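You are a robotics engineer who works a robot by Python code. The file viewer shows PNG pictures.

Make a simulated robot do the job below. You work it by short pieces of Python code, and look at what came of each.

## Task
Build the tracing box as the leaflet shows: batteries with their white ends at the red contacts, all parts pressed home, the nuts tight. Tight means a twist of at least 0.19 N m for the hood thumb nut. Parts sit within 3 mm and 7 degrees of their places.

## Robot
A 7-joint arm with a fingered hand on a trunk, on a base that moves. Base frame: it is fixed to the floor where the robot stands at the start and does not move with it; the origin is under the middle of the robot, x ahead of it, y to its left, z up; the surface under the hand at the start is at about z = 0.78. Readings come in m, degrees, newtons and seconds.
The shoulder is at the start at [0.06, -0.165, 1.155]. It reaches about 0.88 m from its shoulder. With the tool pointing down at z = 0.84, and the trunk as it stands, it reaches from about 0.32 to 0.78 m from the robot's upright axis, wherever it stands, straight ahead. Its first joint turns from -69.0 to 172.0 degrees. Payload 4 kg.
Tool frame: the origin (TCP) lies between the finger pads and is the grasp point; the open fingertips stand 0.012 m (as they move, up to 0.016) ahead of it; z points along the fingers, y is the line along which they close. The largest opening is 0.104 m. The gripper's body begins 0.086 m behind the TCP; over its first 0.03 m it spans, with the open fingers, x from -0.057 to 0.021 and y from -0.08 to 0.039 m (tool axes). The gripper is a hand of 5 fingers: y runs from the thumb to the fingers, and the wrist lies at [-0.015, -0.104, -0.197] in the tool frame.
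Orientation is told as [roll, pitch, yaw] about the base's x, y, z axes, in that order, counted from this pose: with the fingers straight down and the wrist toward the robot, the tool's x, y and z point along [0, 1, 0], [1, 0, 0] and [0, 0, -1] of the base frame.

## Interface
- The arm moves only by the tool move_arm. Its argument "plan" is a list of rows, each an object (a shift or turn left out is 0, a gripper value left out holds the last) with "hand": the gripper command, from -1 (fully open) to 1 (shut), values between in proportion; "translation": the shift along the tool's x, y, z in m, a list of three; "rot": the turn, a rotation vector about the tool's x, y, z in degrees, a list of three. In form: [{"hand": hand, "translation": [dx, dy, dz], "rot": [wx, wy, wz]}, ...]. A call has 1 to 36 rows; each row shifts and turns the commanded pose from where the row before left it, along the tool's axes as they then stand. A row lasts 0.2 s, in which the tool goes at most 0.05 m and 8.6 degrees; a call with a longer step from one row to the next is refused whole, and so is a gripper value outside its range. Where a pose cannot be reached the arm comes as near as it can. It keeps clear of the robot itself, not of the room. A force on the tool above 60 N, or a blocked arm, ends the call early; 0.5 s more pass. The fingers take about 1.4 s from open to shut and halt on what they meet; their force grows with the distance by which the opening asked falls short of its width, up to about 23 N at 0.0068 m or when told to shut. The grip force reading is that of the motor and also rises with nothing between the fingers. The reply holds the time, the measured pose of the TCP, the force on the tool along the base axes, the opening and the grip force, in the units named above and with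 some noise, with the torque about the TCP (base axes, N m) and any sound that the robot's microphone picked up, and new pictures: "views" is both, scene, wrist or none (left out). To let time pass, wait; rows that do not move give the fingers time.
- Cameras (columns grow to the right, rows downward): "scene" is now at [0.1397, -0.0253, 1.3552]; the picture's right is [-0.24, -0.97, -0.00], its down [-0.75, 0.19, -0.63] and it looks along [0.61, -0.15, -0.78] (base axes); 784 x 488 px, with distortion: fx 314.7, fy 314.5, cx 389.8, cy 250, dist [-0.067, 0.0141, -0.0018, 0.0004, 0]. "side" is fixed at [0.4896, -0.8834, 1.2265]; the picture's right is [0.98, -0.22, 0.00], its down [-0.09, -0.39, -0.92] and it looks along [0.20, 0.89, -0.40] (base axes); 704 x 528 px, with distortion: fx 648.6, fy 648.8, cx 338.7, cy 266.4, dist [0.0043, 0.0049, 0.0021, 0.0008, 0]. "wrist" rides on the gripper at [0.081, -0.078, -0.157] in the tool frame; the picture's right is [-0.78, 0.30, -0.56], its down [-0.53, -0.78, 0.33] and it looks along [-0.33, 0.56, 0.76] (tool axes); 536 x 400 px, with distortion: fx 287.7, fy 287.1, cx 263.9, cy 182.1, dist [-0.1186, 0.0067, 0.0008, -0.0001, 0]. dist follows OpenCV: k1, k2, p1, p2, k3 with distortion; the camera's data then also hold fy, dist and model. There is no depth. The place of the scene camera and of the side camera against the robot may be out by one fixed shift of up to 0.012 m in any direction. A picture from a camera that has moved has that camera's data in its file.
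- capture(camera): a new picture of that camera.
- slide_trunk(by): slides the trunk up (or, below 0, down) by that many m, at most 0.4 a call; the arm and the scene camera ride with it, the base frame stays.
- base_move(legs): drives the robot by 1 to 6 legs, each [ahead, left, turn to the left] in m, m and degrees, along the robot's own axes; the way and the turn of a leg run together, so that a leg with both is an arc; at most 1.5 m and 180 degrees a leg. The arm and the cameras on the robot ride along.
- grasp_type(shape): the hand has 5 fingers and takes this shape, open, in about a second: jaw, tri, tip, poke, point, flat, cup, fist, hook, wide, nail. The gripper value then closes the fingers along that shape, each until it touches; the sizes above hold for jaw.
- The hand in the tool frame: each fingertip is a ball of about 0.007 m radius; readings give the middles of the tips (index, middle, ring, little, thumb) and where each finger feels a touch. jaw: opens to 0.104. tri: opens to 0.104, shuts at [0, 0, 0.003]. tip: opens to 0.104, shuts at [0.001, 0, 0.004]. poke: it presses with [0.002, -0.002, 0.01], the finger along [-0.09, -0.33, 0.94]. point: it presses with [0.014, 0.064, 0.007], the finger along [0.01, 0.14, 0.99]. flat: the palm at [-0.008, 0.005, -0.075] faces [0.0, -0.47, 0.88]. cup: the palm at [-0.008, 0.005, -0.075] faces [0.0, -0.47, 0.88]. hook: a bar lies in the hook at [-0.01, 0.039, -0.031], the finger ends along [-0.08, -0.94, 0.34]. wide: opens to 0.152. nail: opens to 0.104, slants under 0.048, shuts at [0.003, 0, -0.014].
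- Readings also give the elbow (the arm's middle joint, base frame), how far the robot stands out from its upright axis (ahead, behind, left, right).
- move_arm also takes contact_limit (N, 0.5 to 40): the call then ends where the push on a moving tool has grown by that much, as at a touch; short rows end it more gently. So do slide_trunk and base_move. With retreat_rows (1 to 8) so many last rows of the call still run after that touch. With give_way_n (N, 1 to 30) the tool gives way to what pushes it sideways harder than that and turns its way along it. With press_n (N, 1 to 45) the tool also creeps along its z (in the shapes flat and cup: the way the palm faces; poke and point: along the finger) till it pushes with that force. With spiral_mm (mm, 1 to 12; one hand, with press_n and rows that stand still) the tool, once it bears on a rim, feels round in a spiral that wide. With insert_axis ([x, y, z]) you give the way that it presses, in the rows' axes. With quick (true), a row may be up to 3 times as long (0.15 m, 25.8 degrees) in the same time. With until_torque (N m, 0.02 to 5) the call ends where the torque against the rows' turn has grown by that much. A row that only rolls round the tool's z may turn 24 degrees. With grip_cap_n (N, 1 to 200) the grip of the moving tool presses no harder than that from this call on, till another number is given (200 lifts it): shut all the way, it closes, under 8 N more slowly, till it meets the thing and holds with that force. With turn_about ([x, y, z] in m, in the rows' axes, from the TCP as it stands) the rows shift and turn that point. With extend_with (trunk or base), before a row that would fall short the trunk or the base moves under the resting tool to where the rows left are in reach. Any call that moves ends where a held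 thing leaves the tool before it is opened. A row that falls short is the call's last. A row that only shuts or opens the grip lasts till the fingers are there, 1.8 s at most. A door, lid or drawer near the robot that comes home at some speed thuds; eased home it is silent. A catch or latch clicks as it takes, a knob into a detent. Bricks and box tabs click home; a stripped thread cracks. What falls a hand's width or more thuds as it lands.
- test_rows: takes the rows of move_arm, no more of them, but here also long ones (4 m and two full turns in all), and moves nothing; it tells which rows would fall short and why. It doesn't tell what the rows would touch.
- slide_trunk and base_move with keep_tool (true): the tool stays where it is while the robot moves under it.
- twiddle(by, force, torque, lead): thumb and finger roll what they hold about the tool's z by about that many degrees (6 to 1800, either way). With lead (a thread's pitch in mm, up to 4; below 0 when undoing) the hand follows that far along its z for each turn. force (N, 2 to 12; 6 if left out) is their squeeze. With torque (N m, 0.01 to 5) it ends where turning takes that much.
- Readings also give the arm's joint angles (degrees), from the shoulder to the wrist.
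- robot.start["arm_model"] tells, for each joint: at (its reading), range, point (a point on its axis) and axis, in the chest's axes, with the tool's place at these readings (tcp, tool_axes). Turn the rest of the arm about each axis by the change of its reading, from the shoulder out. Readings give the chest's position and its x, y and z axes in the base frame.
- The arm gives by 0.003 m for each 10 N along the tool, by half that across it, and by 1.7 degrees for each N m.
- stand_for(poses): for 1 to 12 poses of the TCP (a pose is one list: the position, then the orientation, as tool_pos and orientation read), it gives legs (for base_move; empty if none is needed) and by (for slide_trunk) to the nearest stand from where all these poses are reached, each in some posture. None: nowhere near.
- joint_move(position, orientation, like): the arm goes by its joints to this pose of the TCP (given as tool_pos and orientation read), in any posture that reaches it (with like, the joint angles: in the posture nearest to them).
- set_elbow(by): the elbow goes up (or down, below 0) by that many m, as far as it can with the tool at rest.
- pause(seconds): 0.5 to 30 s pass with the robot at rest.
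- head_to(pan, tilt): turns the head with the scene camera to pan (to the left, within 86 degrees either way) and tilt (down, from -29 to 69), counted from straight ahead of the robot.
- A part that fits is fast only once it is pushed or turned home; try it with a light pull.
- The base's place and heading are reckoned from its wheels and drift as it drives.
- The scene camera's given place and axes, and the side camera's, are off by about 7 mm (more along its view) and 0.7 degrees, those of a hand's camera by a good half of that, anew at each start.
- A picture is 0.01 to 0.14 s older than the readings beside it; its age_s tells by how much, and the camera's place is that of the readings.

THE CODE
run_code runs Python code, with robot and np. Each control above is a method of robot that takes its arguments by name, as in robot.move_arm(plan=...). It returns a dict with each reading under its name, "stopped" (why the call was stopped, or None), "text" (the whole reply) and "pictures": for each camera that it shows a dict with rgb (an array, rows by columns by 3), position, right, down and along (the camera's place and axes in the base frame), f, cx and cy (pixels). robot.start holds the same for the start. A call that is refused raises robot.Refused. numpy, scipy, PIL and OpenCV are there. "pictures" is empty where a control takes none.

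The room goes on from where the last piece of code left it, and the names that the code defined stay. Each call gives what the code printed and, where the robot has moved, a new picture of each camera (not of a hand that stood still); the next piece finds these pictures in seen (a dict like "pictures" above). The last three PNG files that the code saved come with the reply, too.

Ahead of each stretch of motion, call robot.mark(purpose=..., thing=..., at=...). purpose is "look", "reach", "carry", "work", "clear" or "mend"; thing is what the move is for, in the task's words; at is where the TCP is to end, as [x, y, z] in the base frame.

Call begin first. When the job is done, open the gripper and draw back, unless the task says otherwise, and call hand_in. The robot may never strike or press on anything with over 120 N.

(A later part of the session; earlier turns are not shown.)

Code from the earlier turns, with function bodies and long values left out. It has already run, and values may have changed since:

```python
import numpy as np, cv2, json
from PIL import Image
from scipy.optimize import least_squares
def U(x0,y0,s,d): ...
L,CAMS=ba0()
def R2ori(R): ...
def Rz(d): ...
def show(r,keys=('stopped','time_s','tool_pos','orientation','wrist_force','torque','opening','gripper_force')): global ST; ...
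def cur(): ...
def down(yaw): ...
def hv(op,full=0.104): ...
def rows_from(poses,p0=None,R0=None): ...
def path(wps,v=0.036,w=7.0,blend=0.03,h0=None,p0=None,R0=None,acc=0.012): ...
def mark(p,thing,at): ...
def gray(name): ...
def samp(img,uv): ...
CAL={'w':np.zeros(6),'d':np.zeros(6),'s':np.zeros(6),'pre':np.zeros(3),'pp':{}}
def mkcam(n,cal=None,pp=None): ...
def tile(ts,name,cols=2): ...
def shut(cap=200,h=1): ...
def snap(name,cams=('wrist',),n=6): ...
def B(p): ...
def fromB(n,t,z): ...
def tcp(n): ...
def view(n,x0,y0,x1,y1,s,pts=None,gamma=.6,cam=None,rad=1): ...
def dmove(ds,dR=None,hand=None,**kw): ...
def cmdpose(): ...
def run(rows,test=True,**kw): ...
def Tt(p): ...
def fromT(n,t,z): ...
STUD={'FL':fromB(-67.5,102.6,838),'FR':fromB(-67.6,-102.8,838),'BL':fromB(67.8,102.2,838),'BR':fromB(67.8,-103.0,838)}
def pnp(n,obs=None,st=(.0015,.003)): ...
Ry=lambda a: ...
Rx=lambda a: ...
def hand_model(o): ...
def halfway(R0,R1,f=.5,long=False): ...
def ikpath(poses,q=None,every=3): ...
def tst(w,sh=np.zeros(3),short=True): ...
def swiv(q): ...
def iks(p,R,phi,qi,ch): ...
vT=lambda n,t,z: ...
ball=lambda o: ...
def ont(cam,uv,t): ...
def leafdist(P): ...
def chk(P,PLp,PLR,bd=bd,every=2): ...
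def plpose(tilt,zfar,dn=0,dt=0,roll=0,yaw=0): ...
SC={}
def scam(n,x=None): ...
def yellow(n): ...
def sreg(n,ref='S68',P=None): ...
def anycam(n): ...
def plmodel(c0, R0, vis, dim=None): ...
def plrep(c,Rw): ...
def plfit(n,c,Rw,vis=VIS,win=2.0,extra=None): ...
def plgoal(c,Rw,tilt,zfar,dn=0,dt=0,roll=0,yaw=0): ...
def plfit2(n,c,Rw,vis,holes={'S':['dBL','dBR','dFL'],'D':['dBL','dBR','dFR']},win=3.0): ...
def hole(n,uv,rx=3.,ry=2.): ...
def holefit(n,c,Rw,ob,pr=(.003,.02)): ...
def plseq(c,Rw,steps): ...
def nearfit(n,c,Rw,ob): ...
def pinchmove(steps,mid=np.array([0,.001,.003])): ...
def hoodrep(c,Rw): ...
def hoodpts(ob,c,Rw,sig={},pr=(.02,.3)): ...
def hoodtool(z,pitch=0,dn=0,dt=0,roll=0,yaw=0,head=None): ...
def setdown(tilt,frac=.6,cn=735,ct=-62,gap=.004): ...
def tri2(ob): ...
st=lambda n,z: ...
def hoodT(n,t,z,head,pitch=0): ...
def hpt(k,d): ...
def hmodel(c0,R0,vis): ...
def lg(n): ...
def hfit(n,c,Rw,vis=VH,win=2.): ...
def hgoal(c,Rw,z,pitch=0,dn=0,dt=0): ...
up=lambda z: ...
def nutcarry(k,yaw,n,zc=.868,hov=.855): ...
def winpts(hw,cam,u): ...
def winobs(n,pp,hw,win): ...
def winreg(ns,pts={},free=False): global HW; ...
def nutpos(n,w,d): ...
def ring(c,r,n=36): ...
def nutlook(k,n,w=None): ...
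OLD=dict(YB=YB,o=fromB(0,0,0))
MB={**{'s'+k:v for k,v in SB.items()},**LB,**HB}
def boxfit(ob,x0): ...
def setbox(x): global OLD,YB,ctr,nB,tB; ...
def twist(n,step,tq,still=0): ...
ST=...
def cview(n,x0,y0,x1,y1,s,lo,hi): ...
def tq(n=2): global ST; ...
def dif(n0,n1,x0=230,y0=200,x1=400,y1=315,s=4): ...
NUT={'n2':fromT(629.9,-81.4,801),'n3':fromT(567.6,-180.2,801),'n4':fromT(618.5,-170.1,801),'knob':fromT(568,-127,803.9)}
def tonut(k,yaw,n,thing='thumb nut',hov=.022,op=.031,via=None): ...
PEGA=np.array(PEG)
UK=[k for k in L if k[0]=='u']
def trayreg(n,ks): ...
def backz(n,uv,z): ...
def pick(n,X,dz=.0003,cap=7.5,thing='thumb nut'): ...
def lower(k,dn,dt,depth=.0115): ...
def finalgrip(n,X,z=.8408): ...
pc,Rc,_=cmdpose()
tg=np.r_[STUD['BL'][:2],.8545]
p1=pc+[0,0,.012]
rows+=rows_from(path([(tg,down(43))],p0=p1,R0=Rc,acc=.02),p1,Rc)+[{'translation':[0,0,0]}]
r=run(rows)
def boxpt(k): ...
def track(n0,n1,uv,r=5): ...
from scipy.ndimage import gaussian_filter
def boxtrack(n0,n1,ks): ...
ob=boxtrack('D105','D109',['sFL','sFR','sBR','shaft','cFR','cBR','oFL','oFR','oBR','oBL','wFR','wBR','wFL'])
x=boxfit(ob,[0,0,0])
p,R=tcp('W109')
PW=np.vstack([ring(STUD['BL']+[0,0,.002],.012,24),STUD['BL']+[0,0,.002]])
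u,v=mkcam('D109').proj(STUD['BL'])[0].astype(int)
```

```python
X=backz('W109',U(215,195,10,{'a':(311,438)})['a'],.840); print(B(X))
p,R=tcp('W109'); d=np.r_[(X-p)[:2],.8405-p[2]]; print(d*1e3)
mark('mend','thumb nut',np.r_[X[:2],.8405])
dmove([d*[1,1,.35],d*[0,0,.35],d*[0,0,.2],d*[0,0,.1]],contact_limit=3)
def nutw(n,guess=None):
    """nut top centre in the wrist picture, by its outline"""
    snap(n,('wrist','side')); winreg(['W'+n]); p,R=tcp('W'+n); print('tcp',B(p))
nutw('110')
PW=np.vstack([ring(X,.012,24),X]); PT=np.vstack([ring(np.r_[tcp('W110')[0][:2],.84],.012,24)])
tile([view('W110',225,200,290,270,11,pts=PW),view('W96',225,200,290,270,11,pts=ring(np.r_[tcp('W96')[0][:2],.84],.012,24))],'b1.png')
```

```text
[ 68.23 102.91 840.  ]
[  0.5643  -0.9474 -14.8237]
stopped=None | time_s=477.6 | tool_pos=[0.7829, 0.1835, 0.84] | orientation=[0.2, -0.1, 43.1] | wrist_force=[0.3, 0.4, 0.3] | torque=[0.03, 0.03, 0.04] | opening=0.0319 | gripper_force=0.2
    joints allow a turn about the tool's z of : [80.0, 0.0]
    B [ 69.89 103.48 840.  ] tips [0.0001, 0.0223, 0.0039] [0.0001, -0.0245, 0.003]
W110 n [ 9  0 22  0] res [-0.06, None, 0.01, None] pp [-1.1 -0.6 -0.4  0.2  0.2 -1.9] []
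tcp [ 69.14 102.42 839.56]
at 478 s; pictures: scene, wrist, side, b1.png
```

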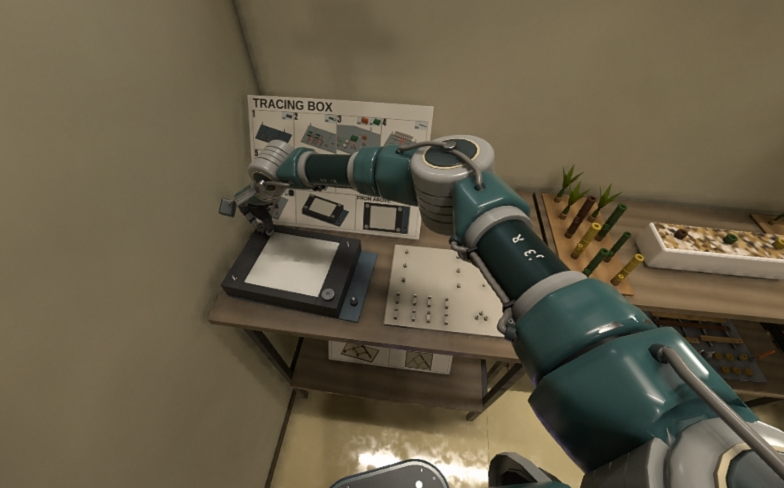

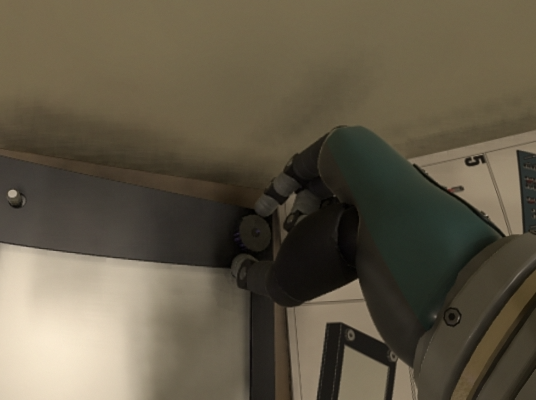

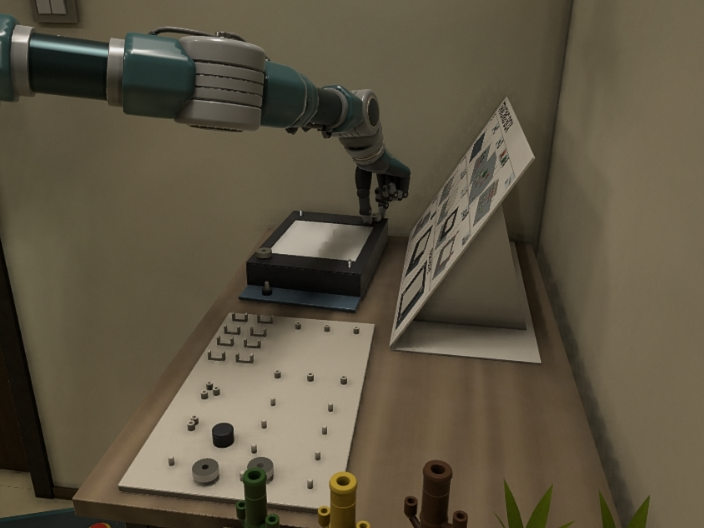

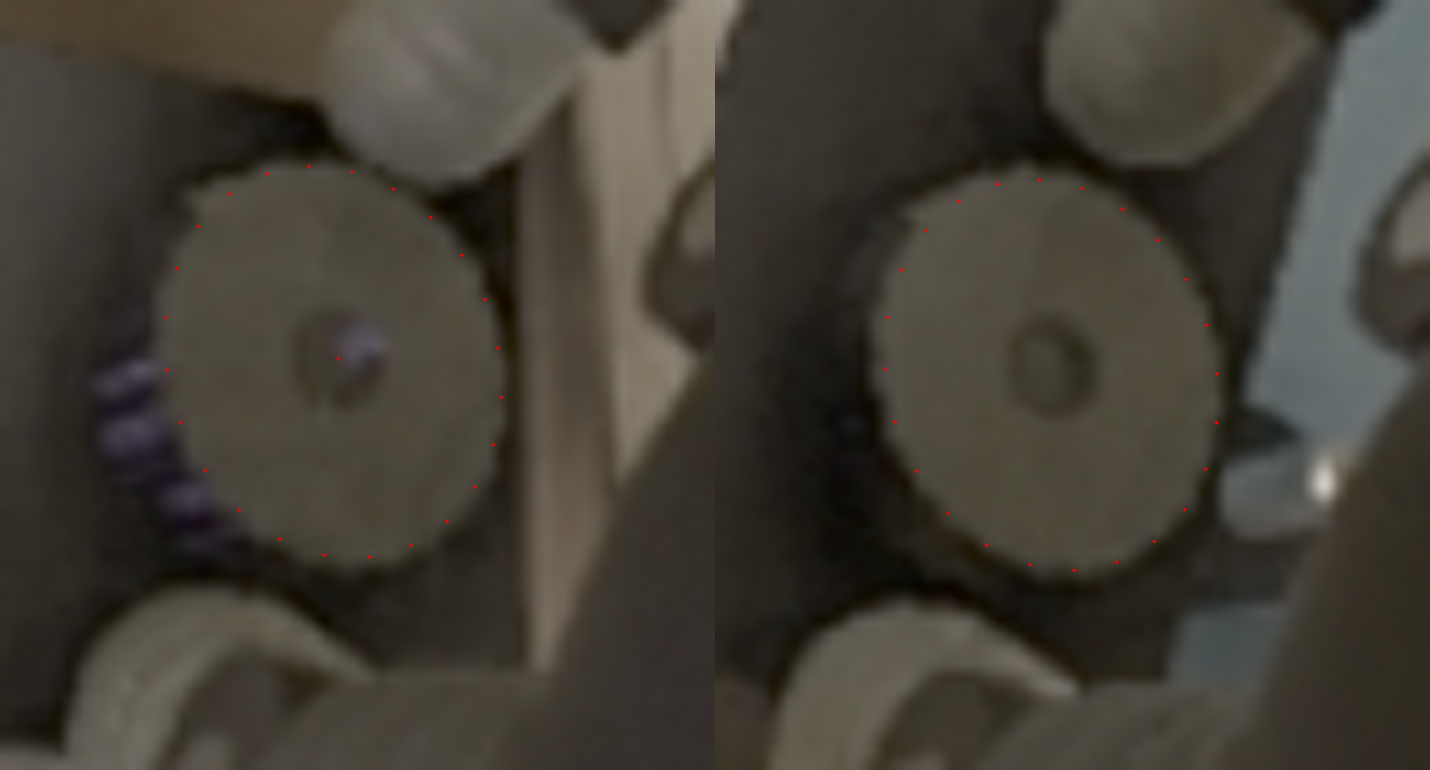

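```python
def tstate(n):
    snap(n,('wrist',)); R=cur()[1]; f=np.array(ST.get('mean force',ST['wrist_force'])); print('force in tool',(R.T@f).round(1),'touch',ST.get('touch'))
mark('work','thumb nut',cur()[0])
shut(18)
snap('111',('wrist',))
rows=[{'hand':1}]+[{'rot':[0,0,1.5],'hand':1} for _ in range(6)]
r=show(robot.move_arm(plan=rows,until_torque=.22,grip_cap_n=200)); print('   tips',r['fingertips'][0],r['fingertips'][4]); tq(1); tstate('112')
tile([view('W'+n,225,200,290,270,10) for n in('111','112')],'b1.png')
```

```text
stopped=None | time_s=478.7 | tool_pos=[0.7831, 0.1837, 0.8404] | orientation=[0.2, -0.1, 43.1] | wrist_force=[-0.1, -0.3, 0.3] | torque=[-0.03, -0.02, -0.04] | opening=0.0177 | gripper_force=17.7
    mean force : [0.48, -0.18, 0.76]
    touch : [[0.0011, 0.0117, 0.0032], None, None, None, [0.0, -0.0151, 0.0021]]
    joints allow a turn about the tool's z of : [80.0, 0.0]
   tips [0.0013, 0.0119, 0.0032] [0.0014, -0.0145, 0.0023]
stopped=None | time_s=480.6 | tool_pos=[0.7808, 0.1872, 0.8394] | orientation=[0.1, -0.2, 34.4] | wrist_force=[-6.3, 4.3, -0.7] | torque=[0.01, -0.01, 0.05] | opening=0.0106 | gripper_force=16.6
    touch : [[0.0062, 0.007, 0.0036], None, None, None, [-0.0021, -0.0121, 0.0019]]
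    joints allow a turn about the tool's z of : [70.0, -10.0]
   tips [0.0072, 0.0078, 0.0026] [-0.0045, -0.0137, 0.0021]
    [0.06, -0.03, 0.05] [-4.58, 5.46, 0.67] 0.0
force in tool [ 7.1 -0.7 -0.6] touch None
at 481 s; pictures: scene, wrist, side, b1.png
```

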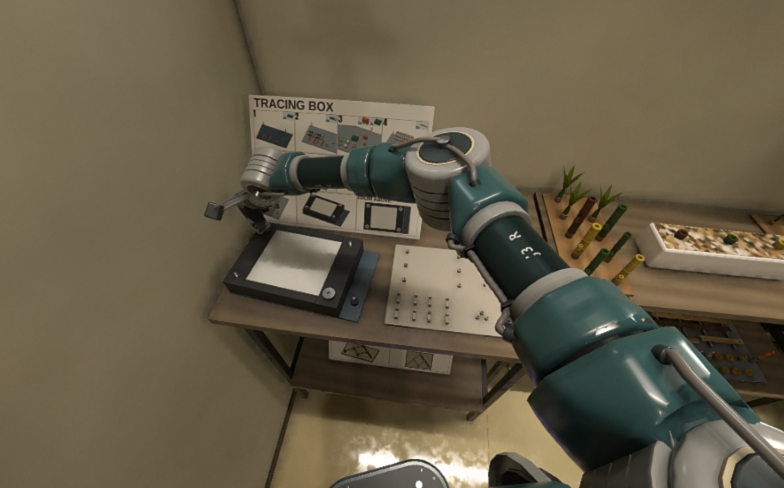

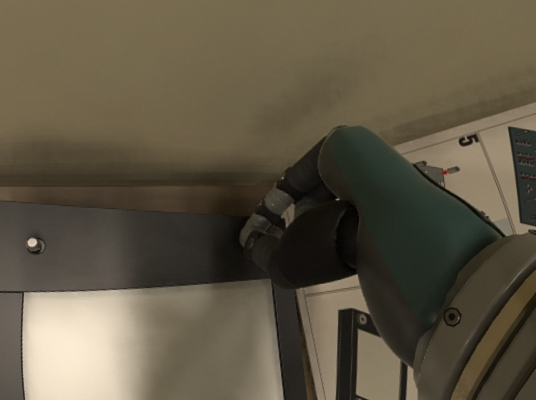

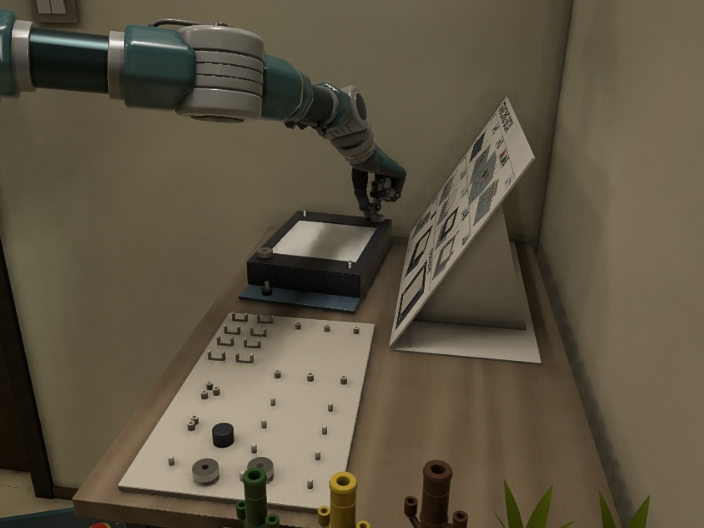

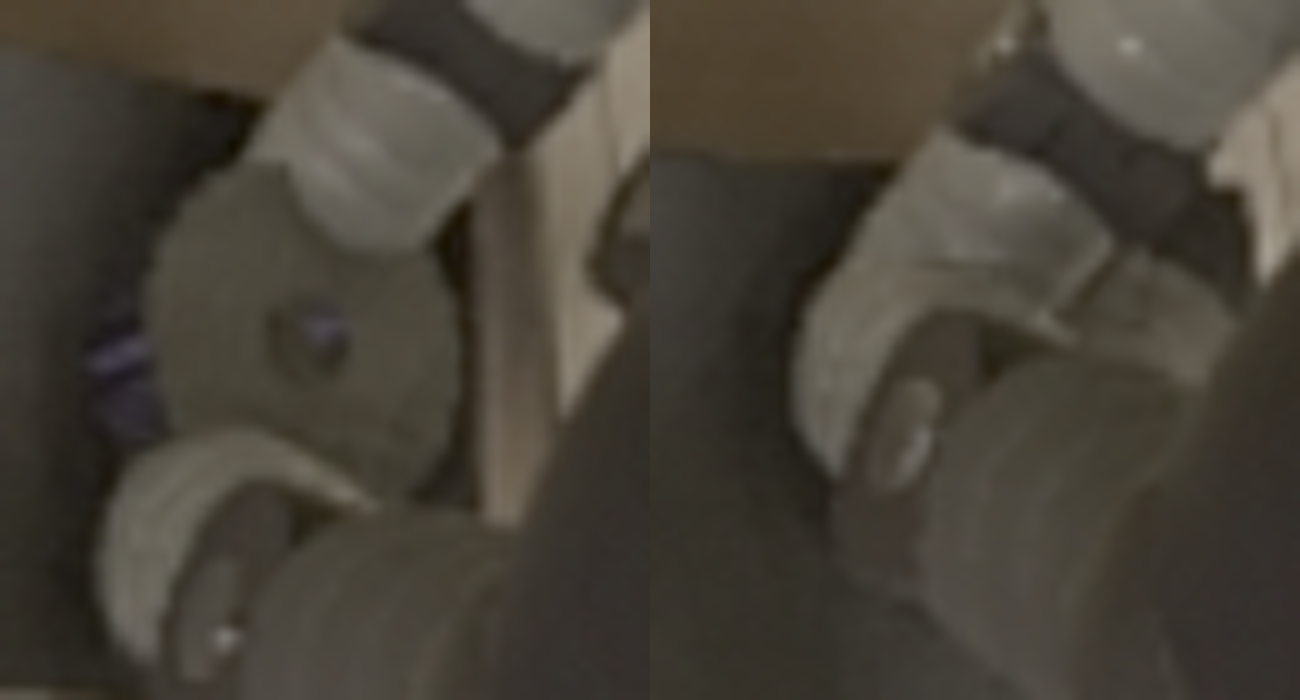

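```python
snap('112',('side','scene')); SC['S112']=SC['S88'].copy()
def boxtrack(n0,n1,ks,x0=(0,0,0)):
    c0=anycam(n0); c1=anycam(n1); ob={}
    for k in ks:
        uv=c0.proj(boxpt(k))[0]; q=OLD['o']+Rz(OLD['YB'])@np.r_[x0[:2],0]*1e-3+Rz(OLD['YB']+x0[2])@MB[k]*1e-3
        g0=c1.proj(q)[0]-uv; d,e=track(n0,n1,uv,g0=g0); ob[k]=uv+d; print(k,uv.round(1),d.round(2),round(e,1))
    return {n1:ob}
def track(n0,n1,uv,r=5,g0=(0,0)):
    A=gray(n0); Bm=gray(n1); g=np.mgrid[-r:r+.1:.5,-r:r+.1:.5].reshape(2,-1).T; wgt=np.exp(-(g**2).sum(1)/(2*(r*.7)**2))
    a=samp(gaussian_filter(A,.6),uv+g); Bs=gaussian_filter(Bm,.6)
    o=least_squares(lambda x:(samp(Bs,uv+g+x[:2])*x[2]+x[3]-a)*wgt,[g0[0],g0[1],1,0],x_scale=[1,1,.1,10],jac='3-point')
    return o.x[:2],np.sqrt(np.mean(o.fun**2))
KS=['sFL','sFR','sBR','shaft','cFR','cBR','oFL','oFR','oBR','wFR','wBR','wFL']
x=boxfit(boxtrack('D109','D112',KS,(3,0,-1.3)),[3,0,-1.3]); x=boxfit(boxtrack('D109','D112',KS,x),x)
```

```text
sFL [300.1 209.5] [3.8  0.08] 1.2
sFR [263.5 251.5] [ 0.81 -0.15] 1.0
sBR [349.1 259.7] [0.3  0.85] 3.7
shaft [266.5 282.1] [ 0.05 -0.05] 1.6
cFR [238.7 297.1] [-0.   -0.37] 0.9
cBR [354.9 309.5] [-0.78  1.14] 1.8
oFL [292.7 209.9] [4.05 0.07] 0.5
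oFR [245.3 261.2] [ 0.56 -0.41] 1.0
oBR [360.4 273. ] [-0.36  1.23] 1.1
wFR [265.7 251.8] [ 0.78 -0.13] 1.4
wBR [354.6 260.6] [0.75 0.93] 2.8
wFL [295.3 218.3] [3.41 0.21] 1.4
[ 3.98 -1.28 -1.61] [-0.1  0.1  0.   0.1 -0.   0.  -0.1 -0.  -0.1 -0.  -0.2 -0.  -0.   0.   0.1  0.1  0.2 -0.2  0.4  0.  -0.1 -0.   0.  -0.1]
sFL [300.1 209.5] [3.8  0.08] 1.2
sFR [263.5 251.5] [ 0.81 -0.15] 1.0
sBR [349.1 259.7] [0.3  0.85] 3.7
shaft [266.5 282.1] [ 0.05 -0.05] 1.6
cFR [238.7 297.1] [-0.   -0.37] 0.9
cBR [354.9 309.5] [-0.78  1.14] 1.8
oFL [292.7 209.9] [4.05 0.08] 0.5
oFR [245.3 261.2] [ 0.56 -0.41] 1.0
oBR [360.4 273. ] [-0.36  1.23] 1.1
wFR [265.7 251.8] [ 0.78 -0.13] 1.4
wBR [354.6 260.6] [0.75 0.93] 2.8
wFL [295.3 218.3] [3.41 0.21] 1.4
[ 3.98 -1.28 -1.61] [-0.1  0.1  0.   0.1 -0.   0.  -0.1 -0.  -0.1 -0.  -0.2 -0.  -0.   0.   0.1  0.1  0.2 -0.2  0.4  0.  -0.1 -0.   0.  -0.1]
at 481 s; pictures: none, as the robot has not moved
```

```python
setbox(x); print(YB,{k:Tt(v).round(1) for k,v in STUD.items()})
pc,Rc,_=cmdpose(); p,R=cur(); print(pc,p,R2ori(Rc))
tg=np.r_[STUD['BL'][:2]+[.0008,0],.8545]; mark('mend','thumb nut',tg)
d0=Rc[:,0]*.0025+[0,0,.002]
rows=[{'translation':[float(v) for v in Rc.T@d0],'hand':hv(.016)},{'translation':[float(v) for v in Rc.T@[0,0,.006]],'hand':hv(.031)},{'translation':[float(v) for v in Rc.T@[0,0,.005]]}]
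p1=pc+d0+[0,0,.011]
rows+=rows_from(path([(tg,down(40))],p0=p1,R0=Rc,acc=.02),p1,Rc)+[{'translation':[0,0,0]}]
r=run(rows); print(r['fingertips'][0],r['fingertips'][4])
nutw('113')
PW=np.vstack([ring(STUD['BL']+[0,0,.002],.012,24),STUD['BL']+[0,0,.002]])
u,v=mkcam('D113').proj(STUD['BL'])[0].astype(int)
tile([view('W113',215,195,285,275,10,pts=PW),view('D113',u-25,v-30,u+25,v+20,15,pts=PW)],'b1.png')
```

```text
-26.86806291760548 {'FL': array([535. , 461.3, 838. ]), 'FR': array([513.9, 257. , 838. ]), 'BL': array([669.5, 447. , 838. ]), 'BR': array([648.5, 242.9, 838. ])}
[0.7822 0.185  0.8395] [0.7791 0.1887 0.8379] [-0.1394 -0.0562 34.1231]
stopped=None | time_s=482.9 | tool_pos=[0.7874, 0.1771, 0.8543] | orientation=[0.2, 0.0, 40.0] | wrist_force=[0.5, 0.7, 0.4] | torque=[0.0, -0.01, 0.01] | opening=0.033 | gripper_force=0.1
    joints allow a turn about the tool's z of : [80.0, 0.0]
    B [ 69.86 102.89 854.3 ] q [84.6, 4.4, -102.6, 56.7, -99.3, 40.4, -160.7] elbow [0.5062, -0.1336, 1.1308]
[-0.0001, 0.0233, 0.0035] [0.0002, -0.0235, 0.0036]
W113 n [10  0 22  0] res [-0.03, None, 0.03, None] pp [-1.7 -0.1 -0.6  0.7 -0.4  0.3] []
tcp [ 68.34 102.05 853.7 ]
at 483 s; pictures: scene, wrist, side, b1.png
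```

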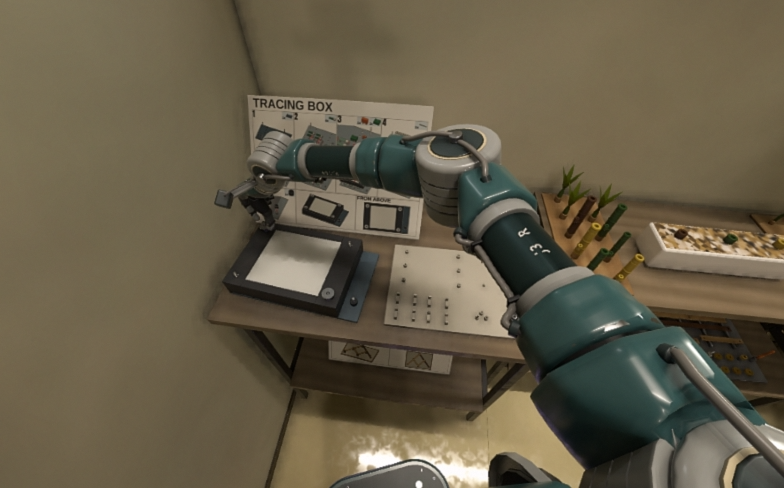

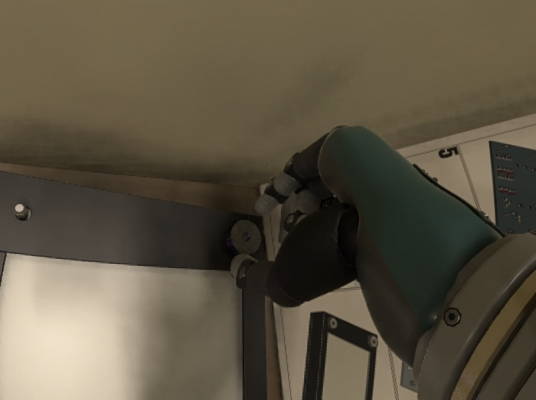

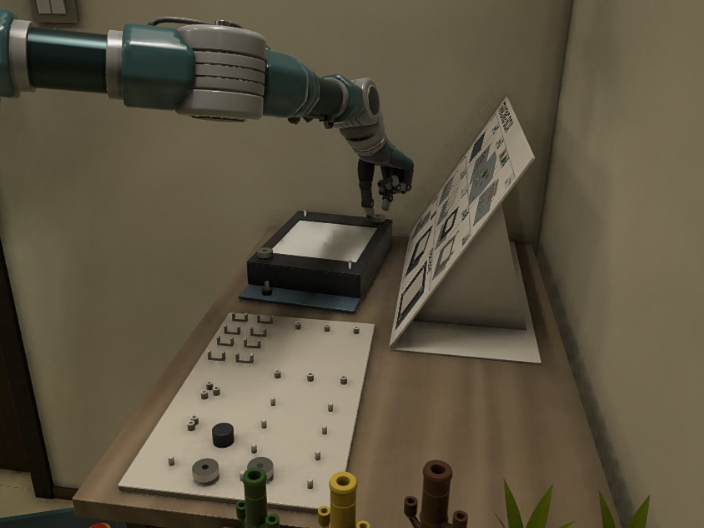

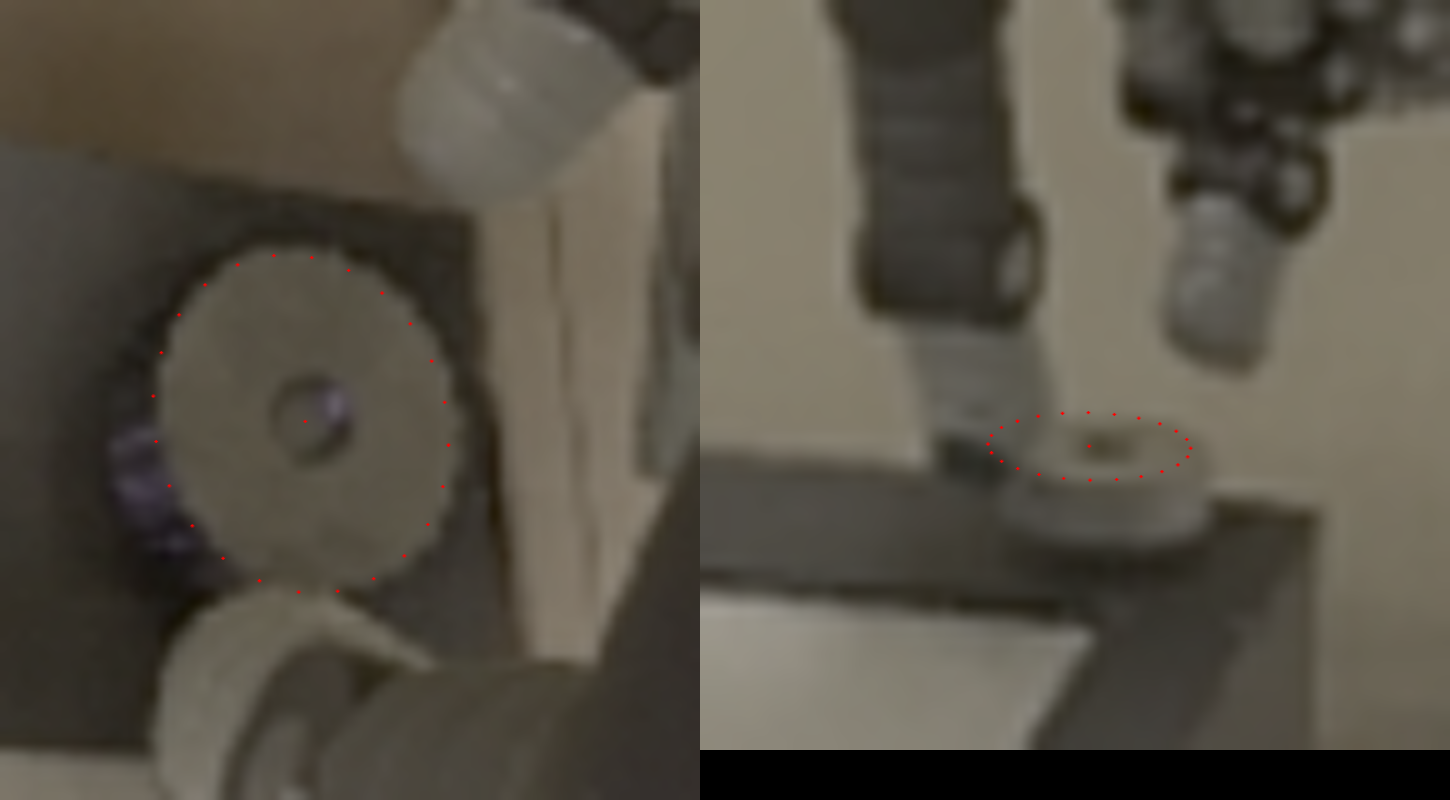

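```python
X=backz('W113',U(215,195,10,{'a':(312,420)})['a'],.840); print(B(X))
p,R=tcp('W113'); d=np.r_[(X-p)[:2],.8413-p[2]]; print(d*1e3)
mark('mend','thumb nut',np.r_[X[:2],.8413])
dmove([d*[1,1,.35],d*[0,0,.35],d*[0,0,.2],d*[0,0,.1]],contact_limit=3)
nutw('114'); p,R=tcp('W114'); off=R.T@(X-p)*1e3; print('nut in tool',off.round(2))
if not ST['stopped'] and np.hypot(*off[:2])<1.6:
    mark('work','thumb nut',p)
    r=show(robot.twiddle(by=150,force=12,lead=.1)); print(r['fingertips'][0],r['fingertips'][4])
    nutw('115')
    tile([view('W114',225,200,290,270,8),view('W115',225,200,290,270,8),dif('D114','D115',s=3)],'b1.png')
```

```text
[ 68.39 102.32 840.  ]
[  0.1639   0.2229 -12.4021]
stopped=None | time_s=484.0 | tool_pos=[0.7874, 0.1775, 0.8423] | orientation=[0.2, -0.1, 39.8] | wrist_force=[1.0, 0.7, -0.1] | torque=[0.01, -0.02, 0.01] | opening=0.033 | gripper_force=0.1
    joints allow a turn about the tool's z of : [80.0, 0.0]
    B [ 69.68 103.25 842.3 ] tips [-0.0001, 0.0233, 0.0035] [0.0002, -0.0235, 0.0036]
W114 n [10  0 22  0] res [-0.07, None, 0.0, None] pp [-1.4 -0.9 -0.4 -0.8  0.3  2.9] []
tcp [ 68.81 101.84 841.86]
nut in tool [0.57 0.27 1.86]
stopped=it turns too hard, or the strokes slip, at about 0.20 N m | time_s=506.1 | tool_pos=[0.7885, 0.1879, 0.8409] | orientation=[0.6, 0.1, 20.0] | wrist_force=[-0.6, 0.2, -0.1] | torque=[0.01, 0.01, -0.02] | opening=0.0329 | gripper_force=0.0
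    mean force : [-0.29, 0.79, 0.04]
    fingers rolled : 125.0
    strokes : 3
[0.0004, 0.0239, 0.004] [0.0009, -0.0255, 0.0033]
W115 n [1 0 8 0] res [-0.09, None, 0.05, None] pp [-0.1  2.5 -0.6  0.4  0.3  3.3] []
tcp [ 64.76 115.19 840.3 ]
at 506 s; pictures: scene, wrist, side, b1.png
```

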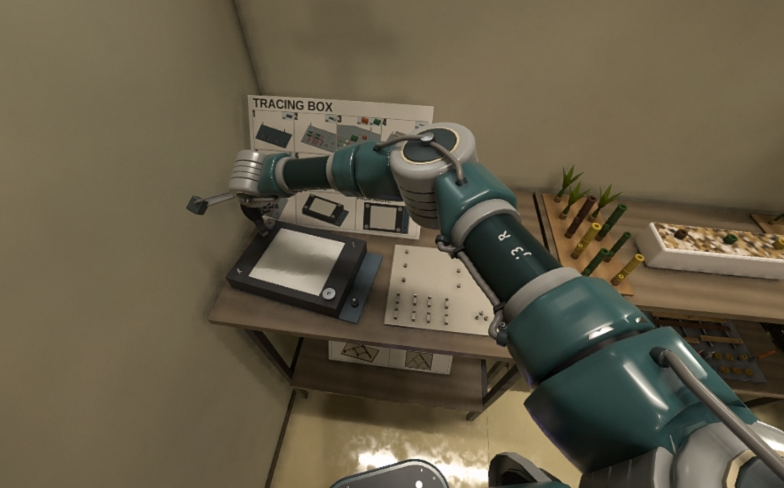

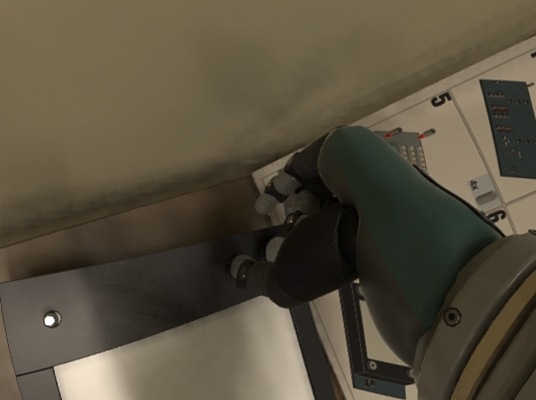

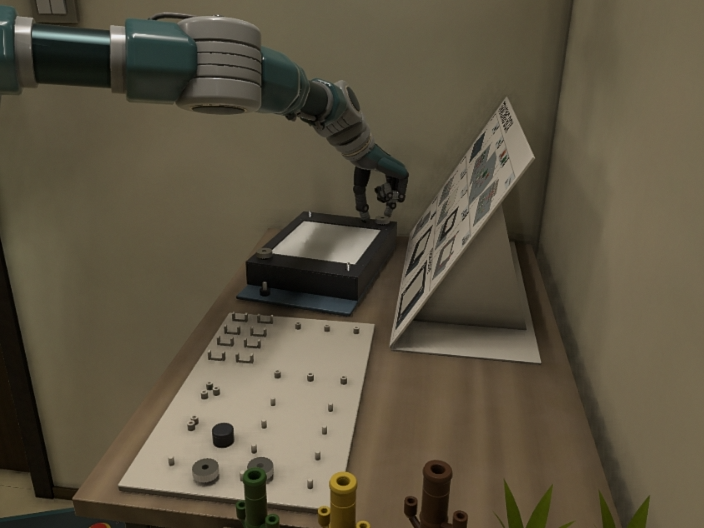

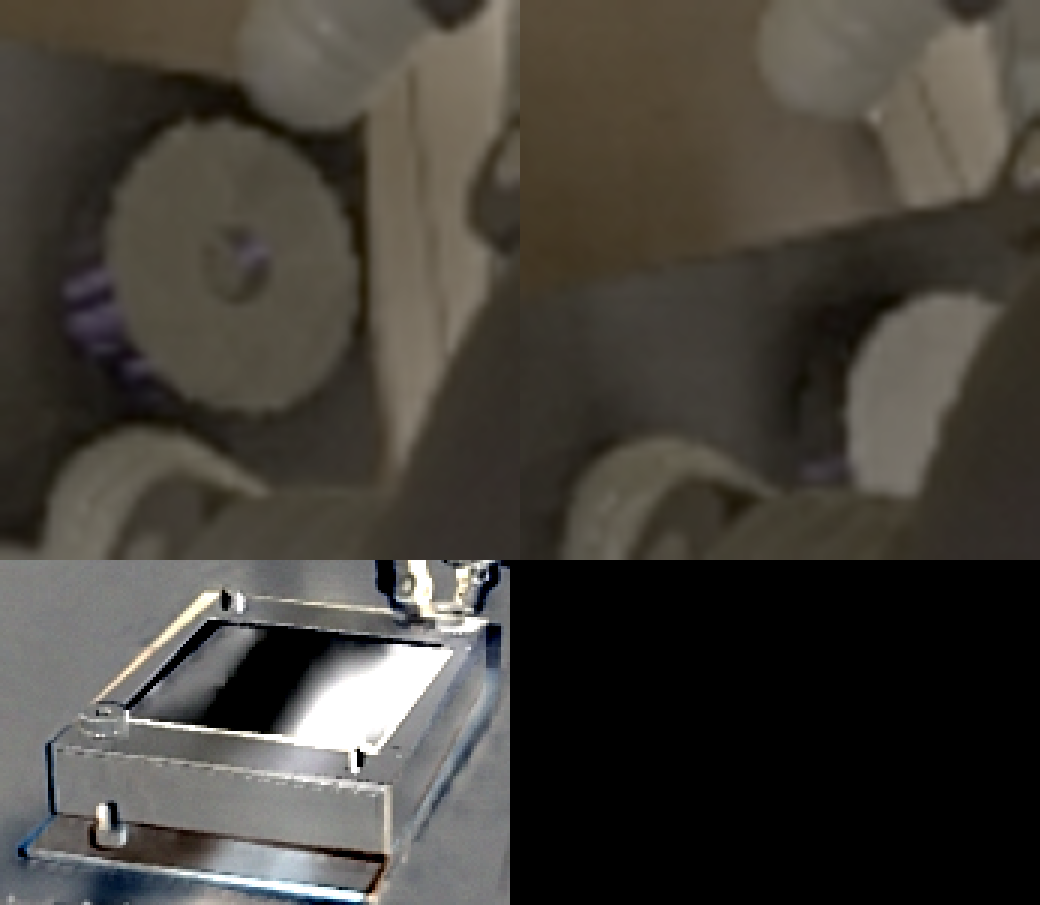

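```python
snap('115',('scene',)); SC['S115']=SC['S88'].copy()
x=boxfit(boxtrack('D112','D115',KS,(5,-3,-3)),[5,-3,-3]); x=boxfit(boxtrack('D112','D115',KS,x),x)
setbox(x); print(YB,{k:Tt(v).round(1) for k,v in STUD.items()},'corner',Tt(boxpt('cBL')),Tt(boxpt('oBL')),'centre',Tt(fromB(0,0,789)))
PB=np.array([boxpt(k) for k in MB])
tile([view('S115',200,190,400,340,4,pts=PB,cam=anycam('S115')),view('S115',500,150,670,330,4)],'b1.png')
Image.fromarray(view('D115',225,195,420,325,6,pts=PB)).save('b2.png')
```

```text
sFL [303.8 209.6] [5.38 0.97] 1.5
sFR [264.4 251.4] [-0.53  0.4 ] 1.3
sBR [349.4 260.5] [-1.6   2.12] 3.7
shaft [266.5 282. ] [-2.15  0.29] 1.5
cFR [238.6 296.7] [-2.33 -0.23] 0.9
cBR [353.9 310.6] [-3.88  2.42] 1.7
oFL [296.7 210.1] [5.53 0.71] 0.5
oFR [245.9 260.9] [-0.96  0.28] 1.1
oBR [360.2 274.1] [-2.38  2.38] 1.5
wFR [266.9 251.7] [-0.51  0.45] 1.5
wBR [355.2 261.5] [-0.84  2.29] 3.8
wFL [298.7 218.4] [4.67 0.71] 1.8
[ 4.85 -5.09 -2.92] [-0.3 -0.2  0.  -0.1 -0.   0.   0.   0.2  0.1  0.1 -0.1  0.3  0.1 -0.1  0.1 -0.3 -0.1  0.1  0.7 -0.1 -0.1 -0.1 -0.1  0. ]
sFL [303.8 209.6] [5.38 0.97] 1.5
sFR [264.4 251.4] [-0.53  0.4 ] 1.3
sBR [349.4 260.5] [-1.6   2.12] 3.7
shaft [266.5 282. ] [-2.15  0.29] 1.5
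cFR [238.6 296.7] [-2.33 -0.23] 0.9
cBR [353.9 310.6] [-3.88  2.42] 1.7
oFL [296.7 210.1] [5.53 0.71] 0.5
oFR [245.9 260.9] [-0.96  0.28] 1.1
oBR [360.2 274.1] [-2.38  2.39] 1.5
wFR [266.9 251.7] [-0.51  0.45] 1.5
wBR [355.2 261.5] [-0.84  2.29] 3.8
wFL [298.7 218.4] [4.67 0.71] 1.8
[ 4.85 -5.09 -2.92] [-0.3 -0.2  0.  -0.1 -0.   0.   0.   0.2  0.1  0.1 -0.1  0.3  0.1 -0.1  0.1 -0.3 -0.1  0.1  0.7 -0.1 -0.1 -0.1 -0.1  0. ]
-29.787693908633457 {'FL': array([544.9, 458.4, 838. ]), 'FR': array([513.4, 255.5, 838. ]), 'BL': array([678.6, 437.4, 838. ]), 'BR': array([647.2, 234.6, 838. ])} corner [702.85 454.23 787.15] [705.37 454.14 828.07] centre [595.93 346.74 789.  ]
at 506 s; pictures: b1.png, b2.png
```

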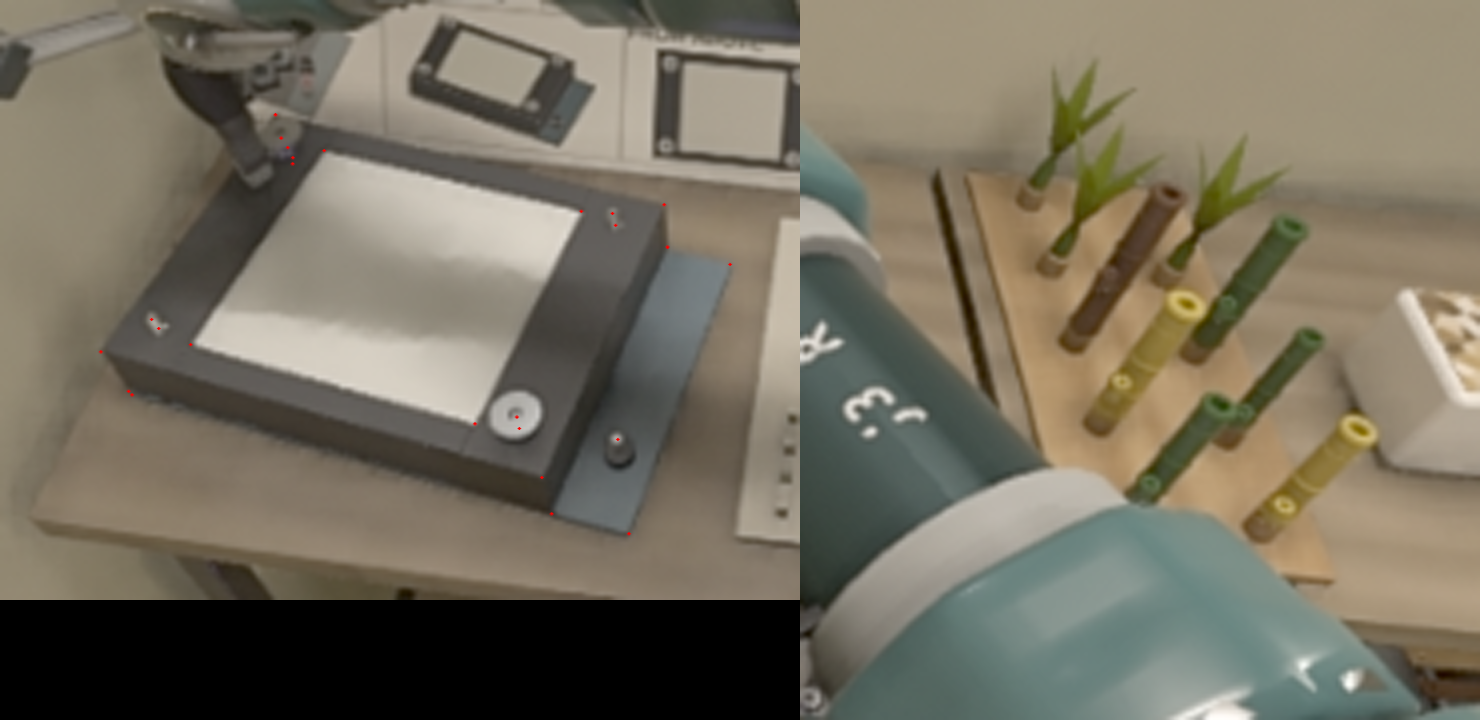

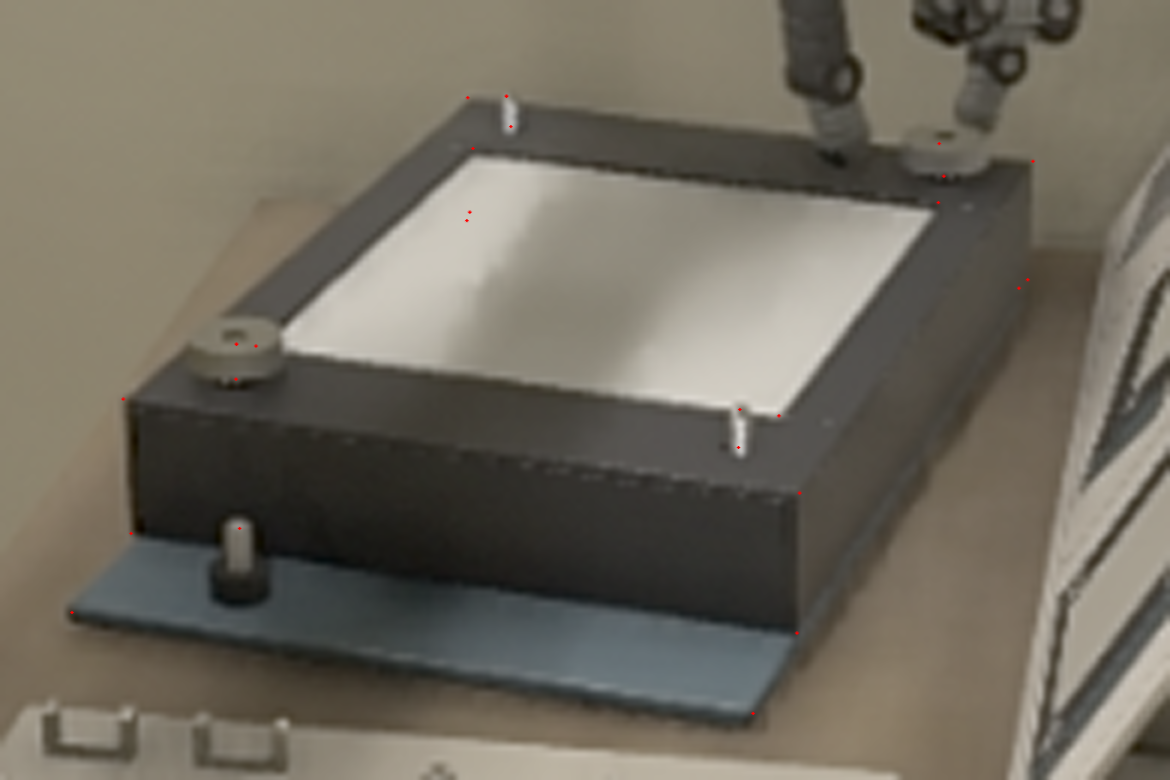

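```python
def tri2(obs,x0):
    o=least_squares(lambda x:np.concatenate([anycam(n).proj(x)[0]-uv for n,uv in obs.items()]),x0,x_scale=.01); return o.x,o.fun
BAM=[]
for s_,d_ in(((603.5,251),(254,474)),((595.8,225.8),(343,479)),((591.6,199),(437,466))):
    X_,f=tri2({'S115':s_,'D115':d_},fromT(600,-300,880)); BAM.append(X_); print(Tt(X_).round(0),f.round(1))
for k in('n3','n4','knob'):
  for yaw in(-35,-45,-56,-70):
    R=down(yaw); H=hand_model(.034); P={a:(NUT[k]+R@b[0],b[1]) for a,b in H.items()}
    def db(q): return min(np.hypot(np.linalg.norm((q-b)[:2]),max(0,q[2]-b[2]))-.009 for b in BAM)
    w={a:db(b[0])-b[1] for a,b in P.items()}; a=min(w,key=w.get)
    obst=[(q,.0025) for q in PEGA]+[(NUT[j],.0125 if j!='knob' else .011) for j in('n3','n4','knob') if j!=k]
    pe=min(np.hypot(np.linalg.norm((b[0]-q)[:2]),max(0,b[0][2]-q[2]))-r_-b[1] for a_,b in P.items() if a_ in('i','t','iD','tD') for q,r_ in obst)
    print(k,yaw,'bamboo',a,round(w[a]*1e3),'pegs',round(pe*1e3,1))
```

```text
[ 648. -280.  891.] [-0.  -0.1 -0.   0. ]
[ 714. -281.  896.] [-0.1 -0.3 -0.1  0.1]
[ 779. -280.  916.] [-0.4 -1.1 -0.3  0.2]
n3 -35 bamboo lP 54 pegs -1.6
n3 -45 bamboo rP 56 pegs 3.8
n3 -56 bamboo mP 58 pegs 7.8
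n3 -70 bamboo mP 59 pegs 13.7
n4 -35 bamboo lP 42 pegs 3.9
n4 -45 bamboo lP 39 pegs 4.4
n4 -56 bamboo lP 39 pegs 9.1
n4 -70 bamboo rP 42 pegs 3.9
knob -35 bamboo lP 97 pegs 3.7
knob -45 bamboo lP 98 pegs 1.2
knob -56 bamboo rP 100 pegs 2.7
knob -70 bamboo mP 102 pegs 6.2
at 506 s; pictures: none, as the robot has not moved
```

```python
tonut('n3',-60,'116')
c=mkcam('W116')
PW=np.vstack([ring(NUT['n3'],.012,24),NUT['n3'],NUT['n4'],NUT['knob']]+[L[k] for k in UK]+[PEGA])
print({k:c.proj(L[k])[0].round(1).tolist() for k in UK})
Image.fromarray(view('W116',0,40,340,400,3,pts=PW)).save('b1.png')
```

```text
stopped=None | time_s=511.2 | tool_pos=[0.4652, -0.3723, 0.8229] | orientation=[-0.2, 0.1, -59.6] | wrist_force=[0.1, -0.1, -0.2] | torque=[0.01, -0.01, -0.03] | opening=0.0329 | gripper_force=0.2
    joints allow a turn about the tool's z of : [280.0, -60.0]
    B [  52.73 -525.72  822.9 ] q [91.0, 92.9, -121.4, 131.2, -148.1, 79.6, -67.0] elbow [0.1709, -0.4716, 1.1517]
{'u1': [-58.8, 102.0], 'u2': [-66.8, 165.1], 'u3': [-67.8, 237.7], 'u4': [32.0, 347.7], 'u5': [19.0, 373.1], 'u6': [54.2, 364.2], 'u7': [140.2, 329.0], 'u8': [155.8, 324.5]}
at 511 s; pictures: scene, wrist, side, b1.png
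```

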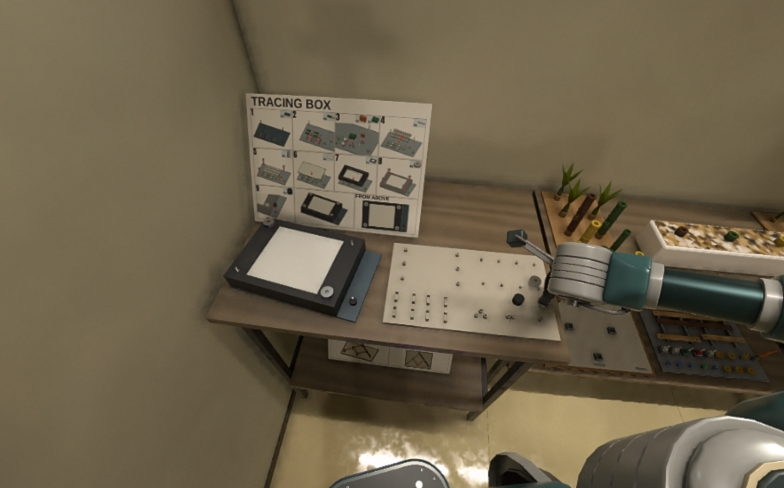

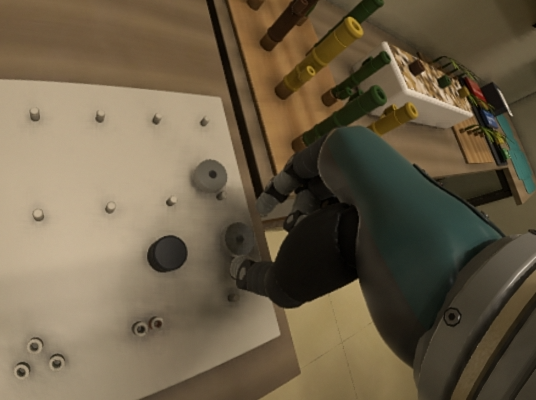

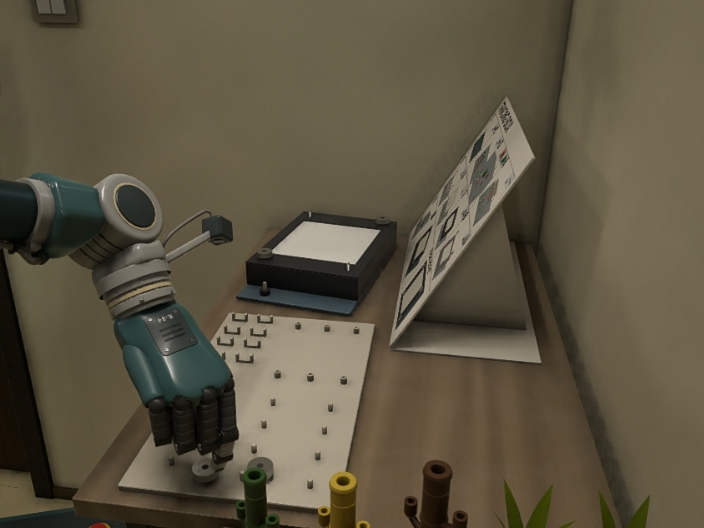

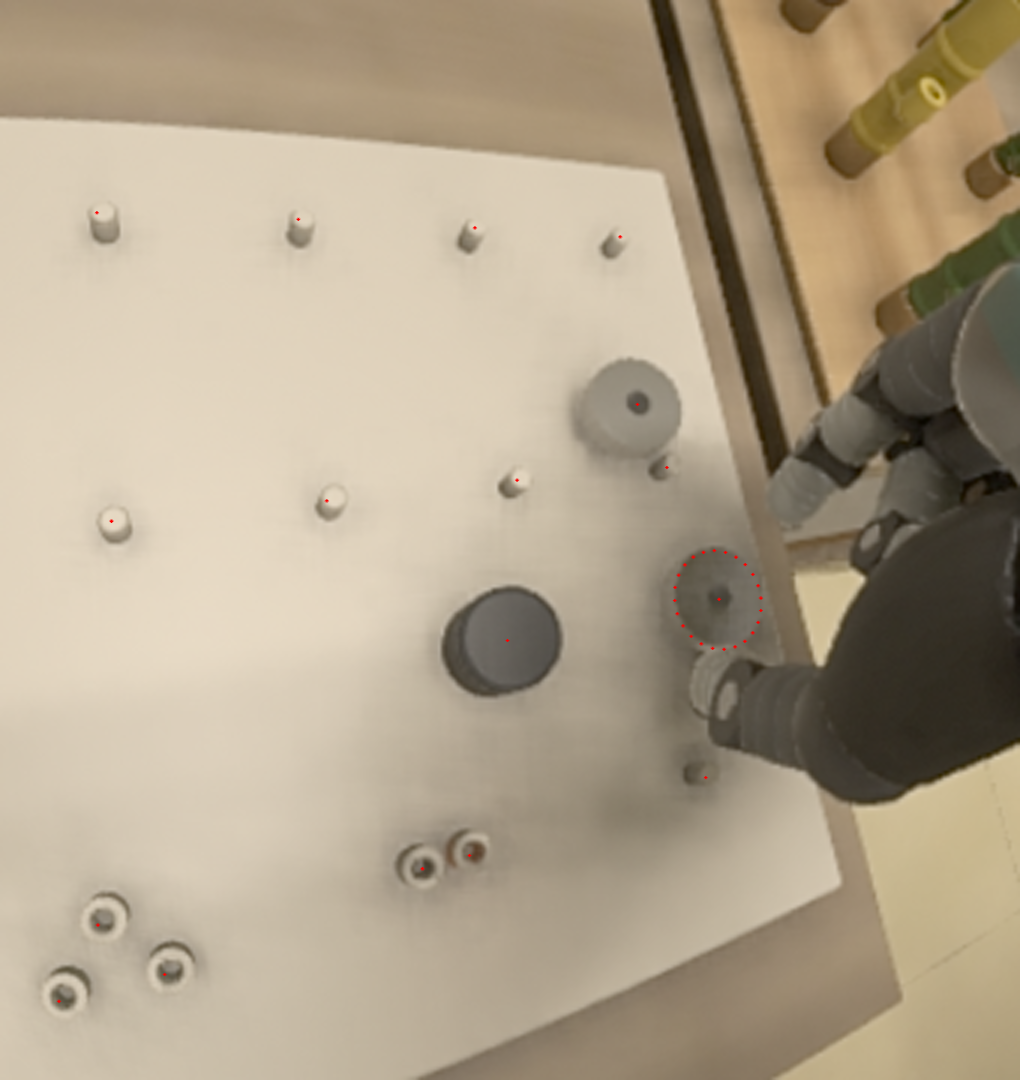

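```python
g=U(0,40,3,{'u4':(104,918),'u5':(64,996),'u6':(171,967),'u7':(423,866),'u8':(472,850)})
ex={k:hole('W116',v,3,3) for k,v in g.items()}
pp,e=pnp('W116',ex); CAL['pp']['W116']=pp; print((pp*1e3).round(1),{k:(mkcam('W116').proj(L[k])[0]-ex[k]).round(1).tolist() for k in ex}); print('tcp',Tt(tcp('W116')[0]))
g=U(0,40,3,{'n3':(719,597),'n4':(638,402)})
for k in g:
    X_=backz('W116',hole('W116',g[k],4,4.5),.801); print(k,Tt(X_),Tt(NUT[k])); NUT[k]=X_
PW=np.vstack([ring(NUT['n3'],.0123,24),ring(NUT['n4'],.0123,24),ring(NUT['knob'],.0105,24),ring(NUT['knob']-[0,0,.0145],.0105,24)])
Image.fromarray(view('W116',135,150,270,285,8,pts=PW)).save('b1.png')
```

```text
[ 0.4  0.9 -0.8 -0.1 -0.  -2.1] {'u4': [0.1, -0.2], 'u5': [0.0, 0.7], 'u6': [-0.1, -0.2], 'u7': [0.5, -0.1], 'u8': [-0.3, 0.6]}
tcp [ 567.76 -179.9   822.1 ]
n3 [ 567.38 -178.92  801.  ] [ 567.6 -180.2  801. ]
n4 [ 618.25 -169.35  801.  ] [ 618.5 -170.1  801. ]
at 511 s; pictures: b1.png
```

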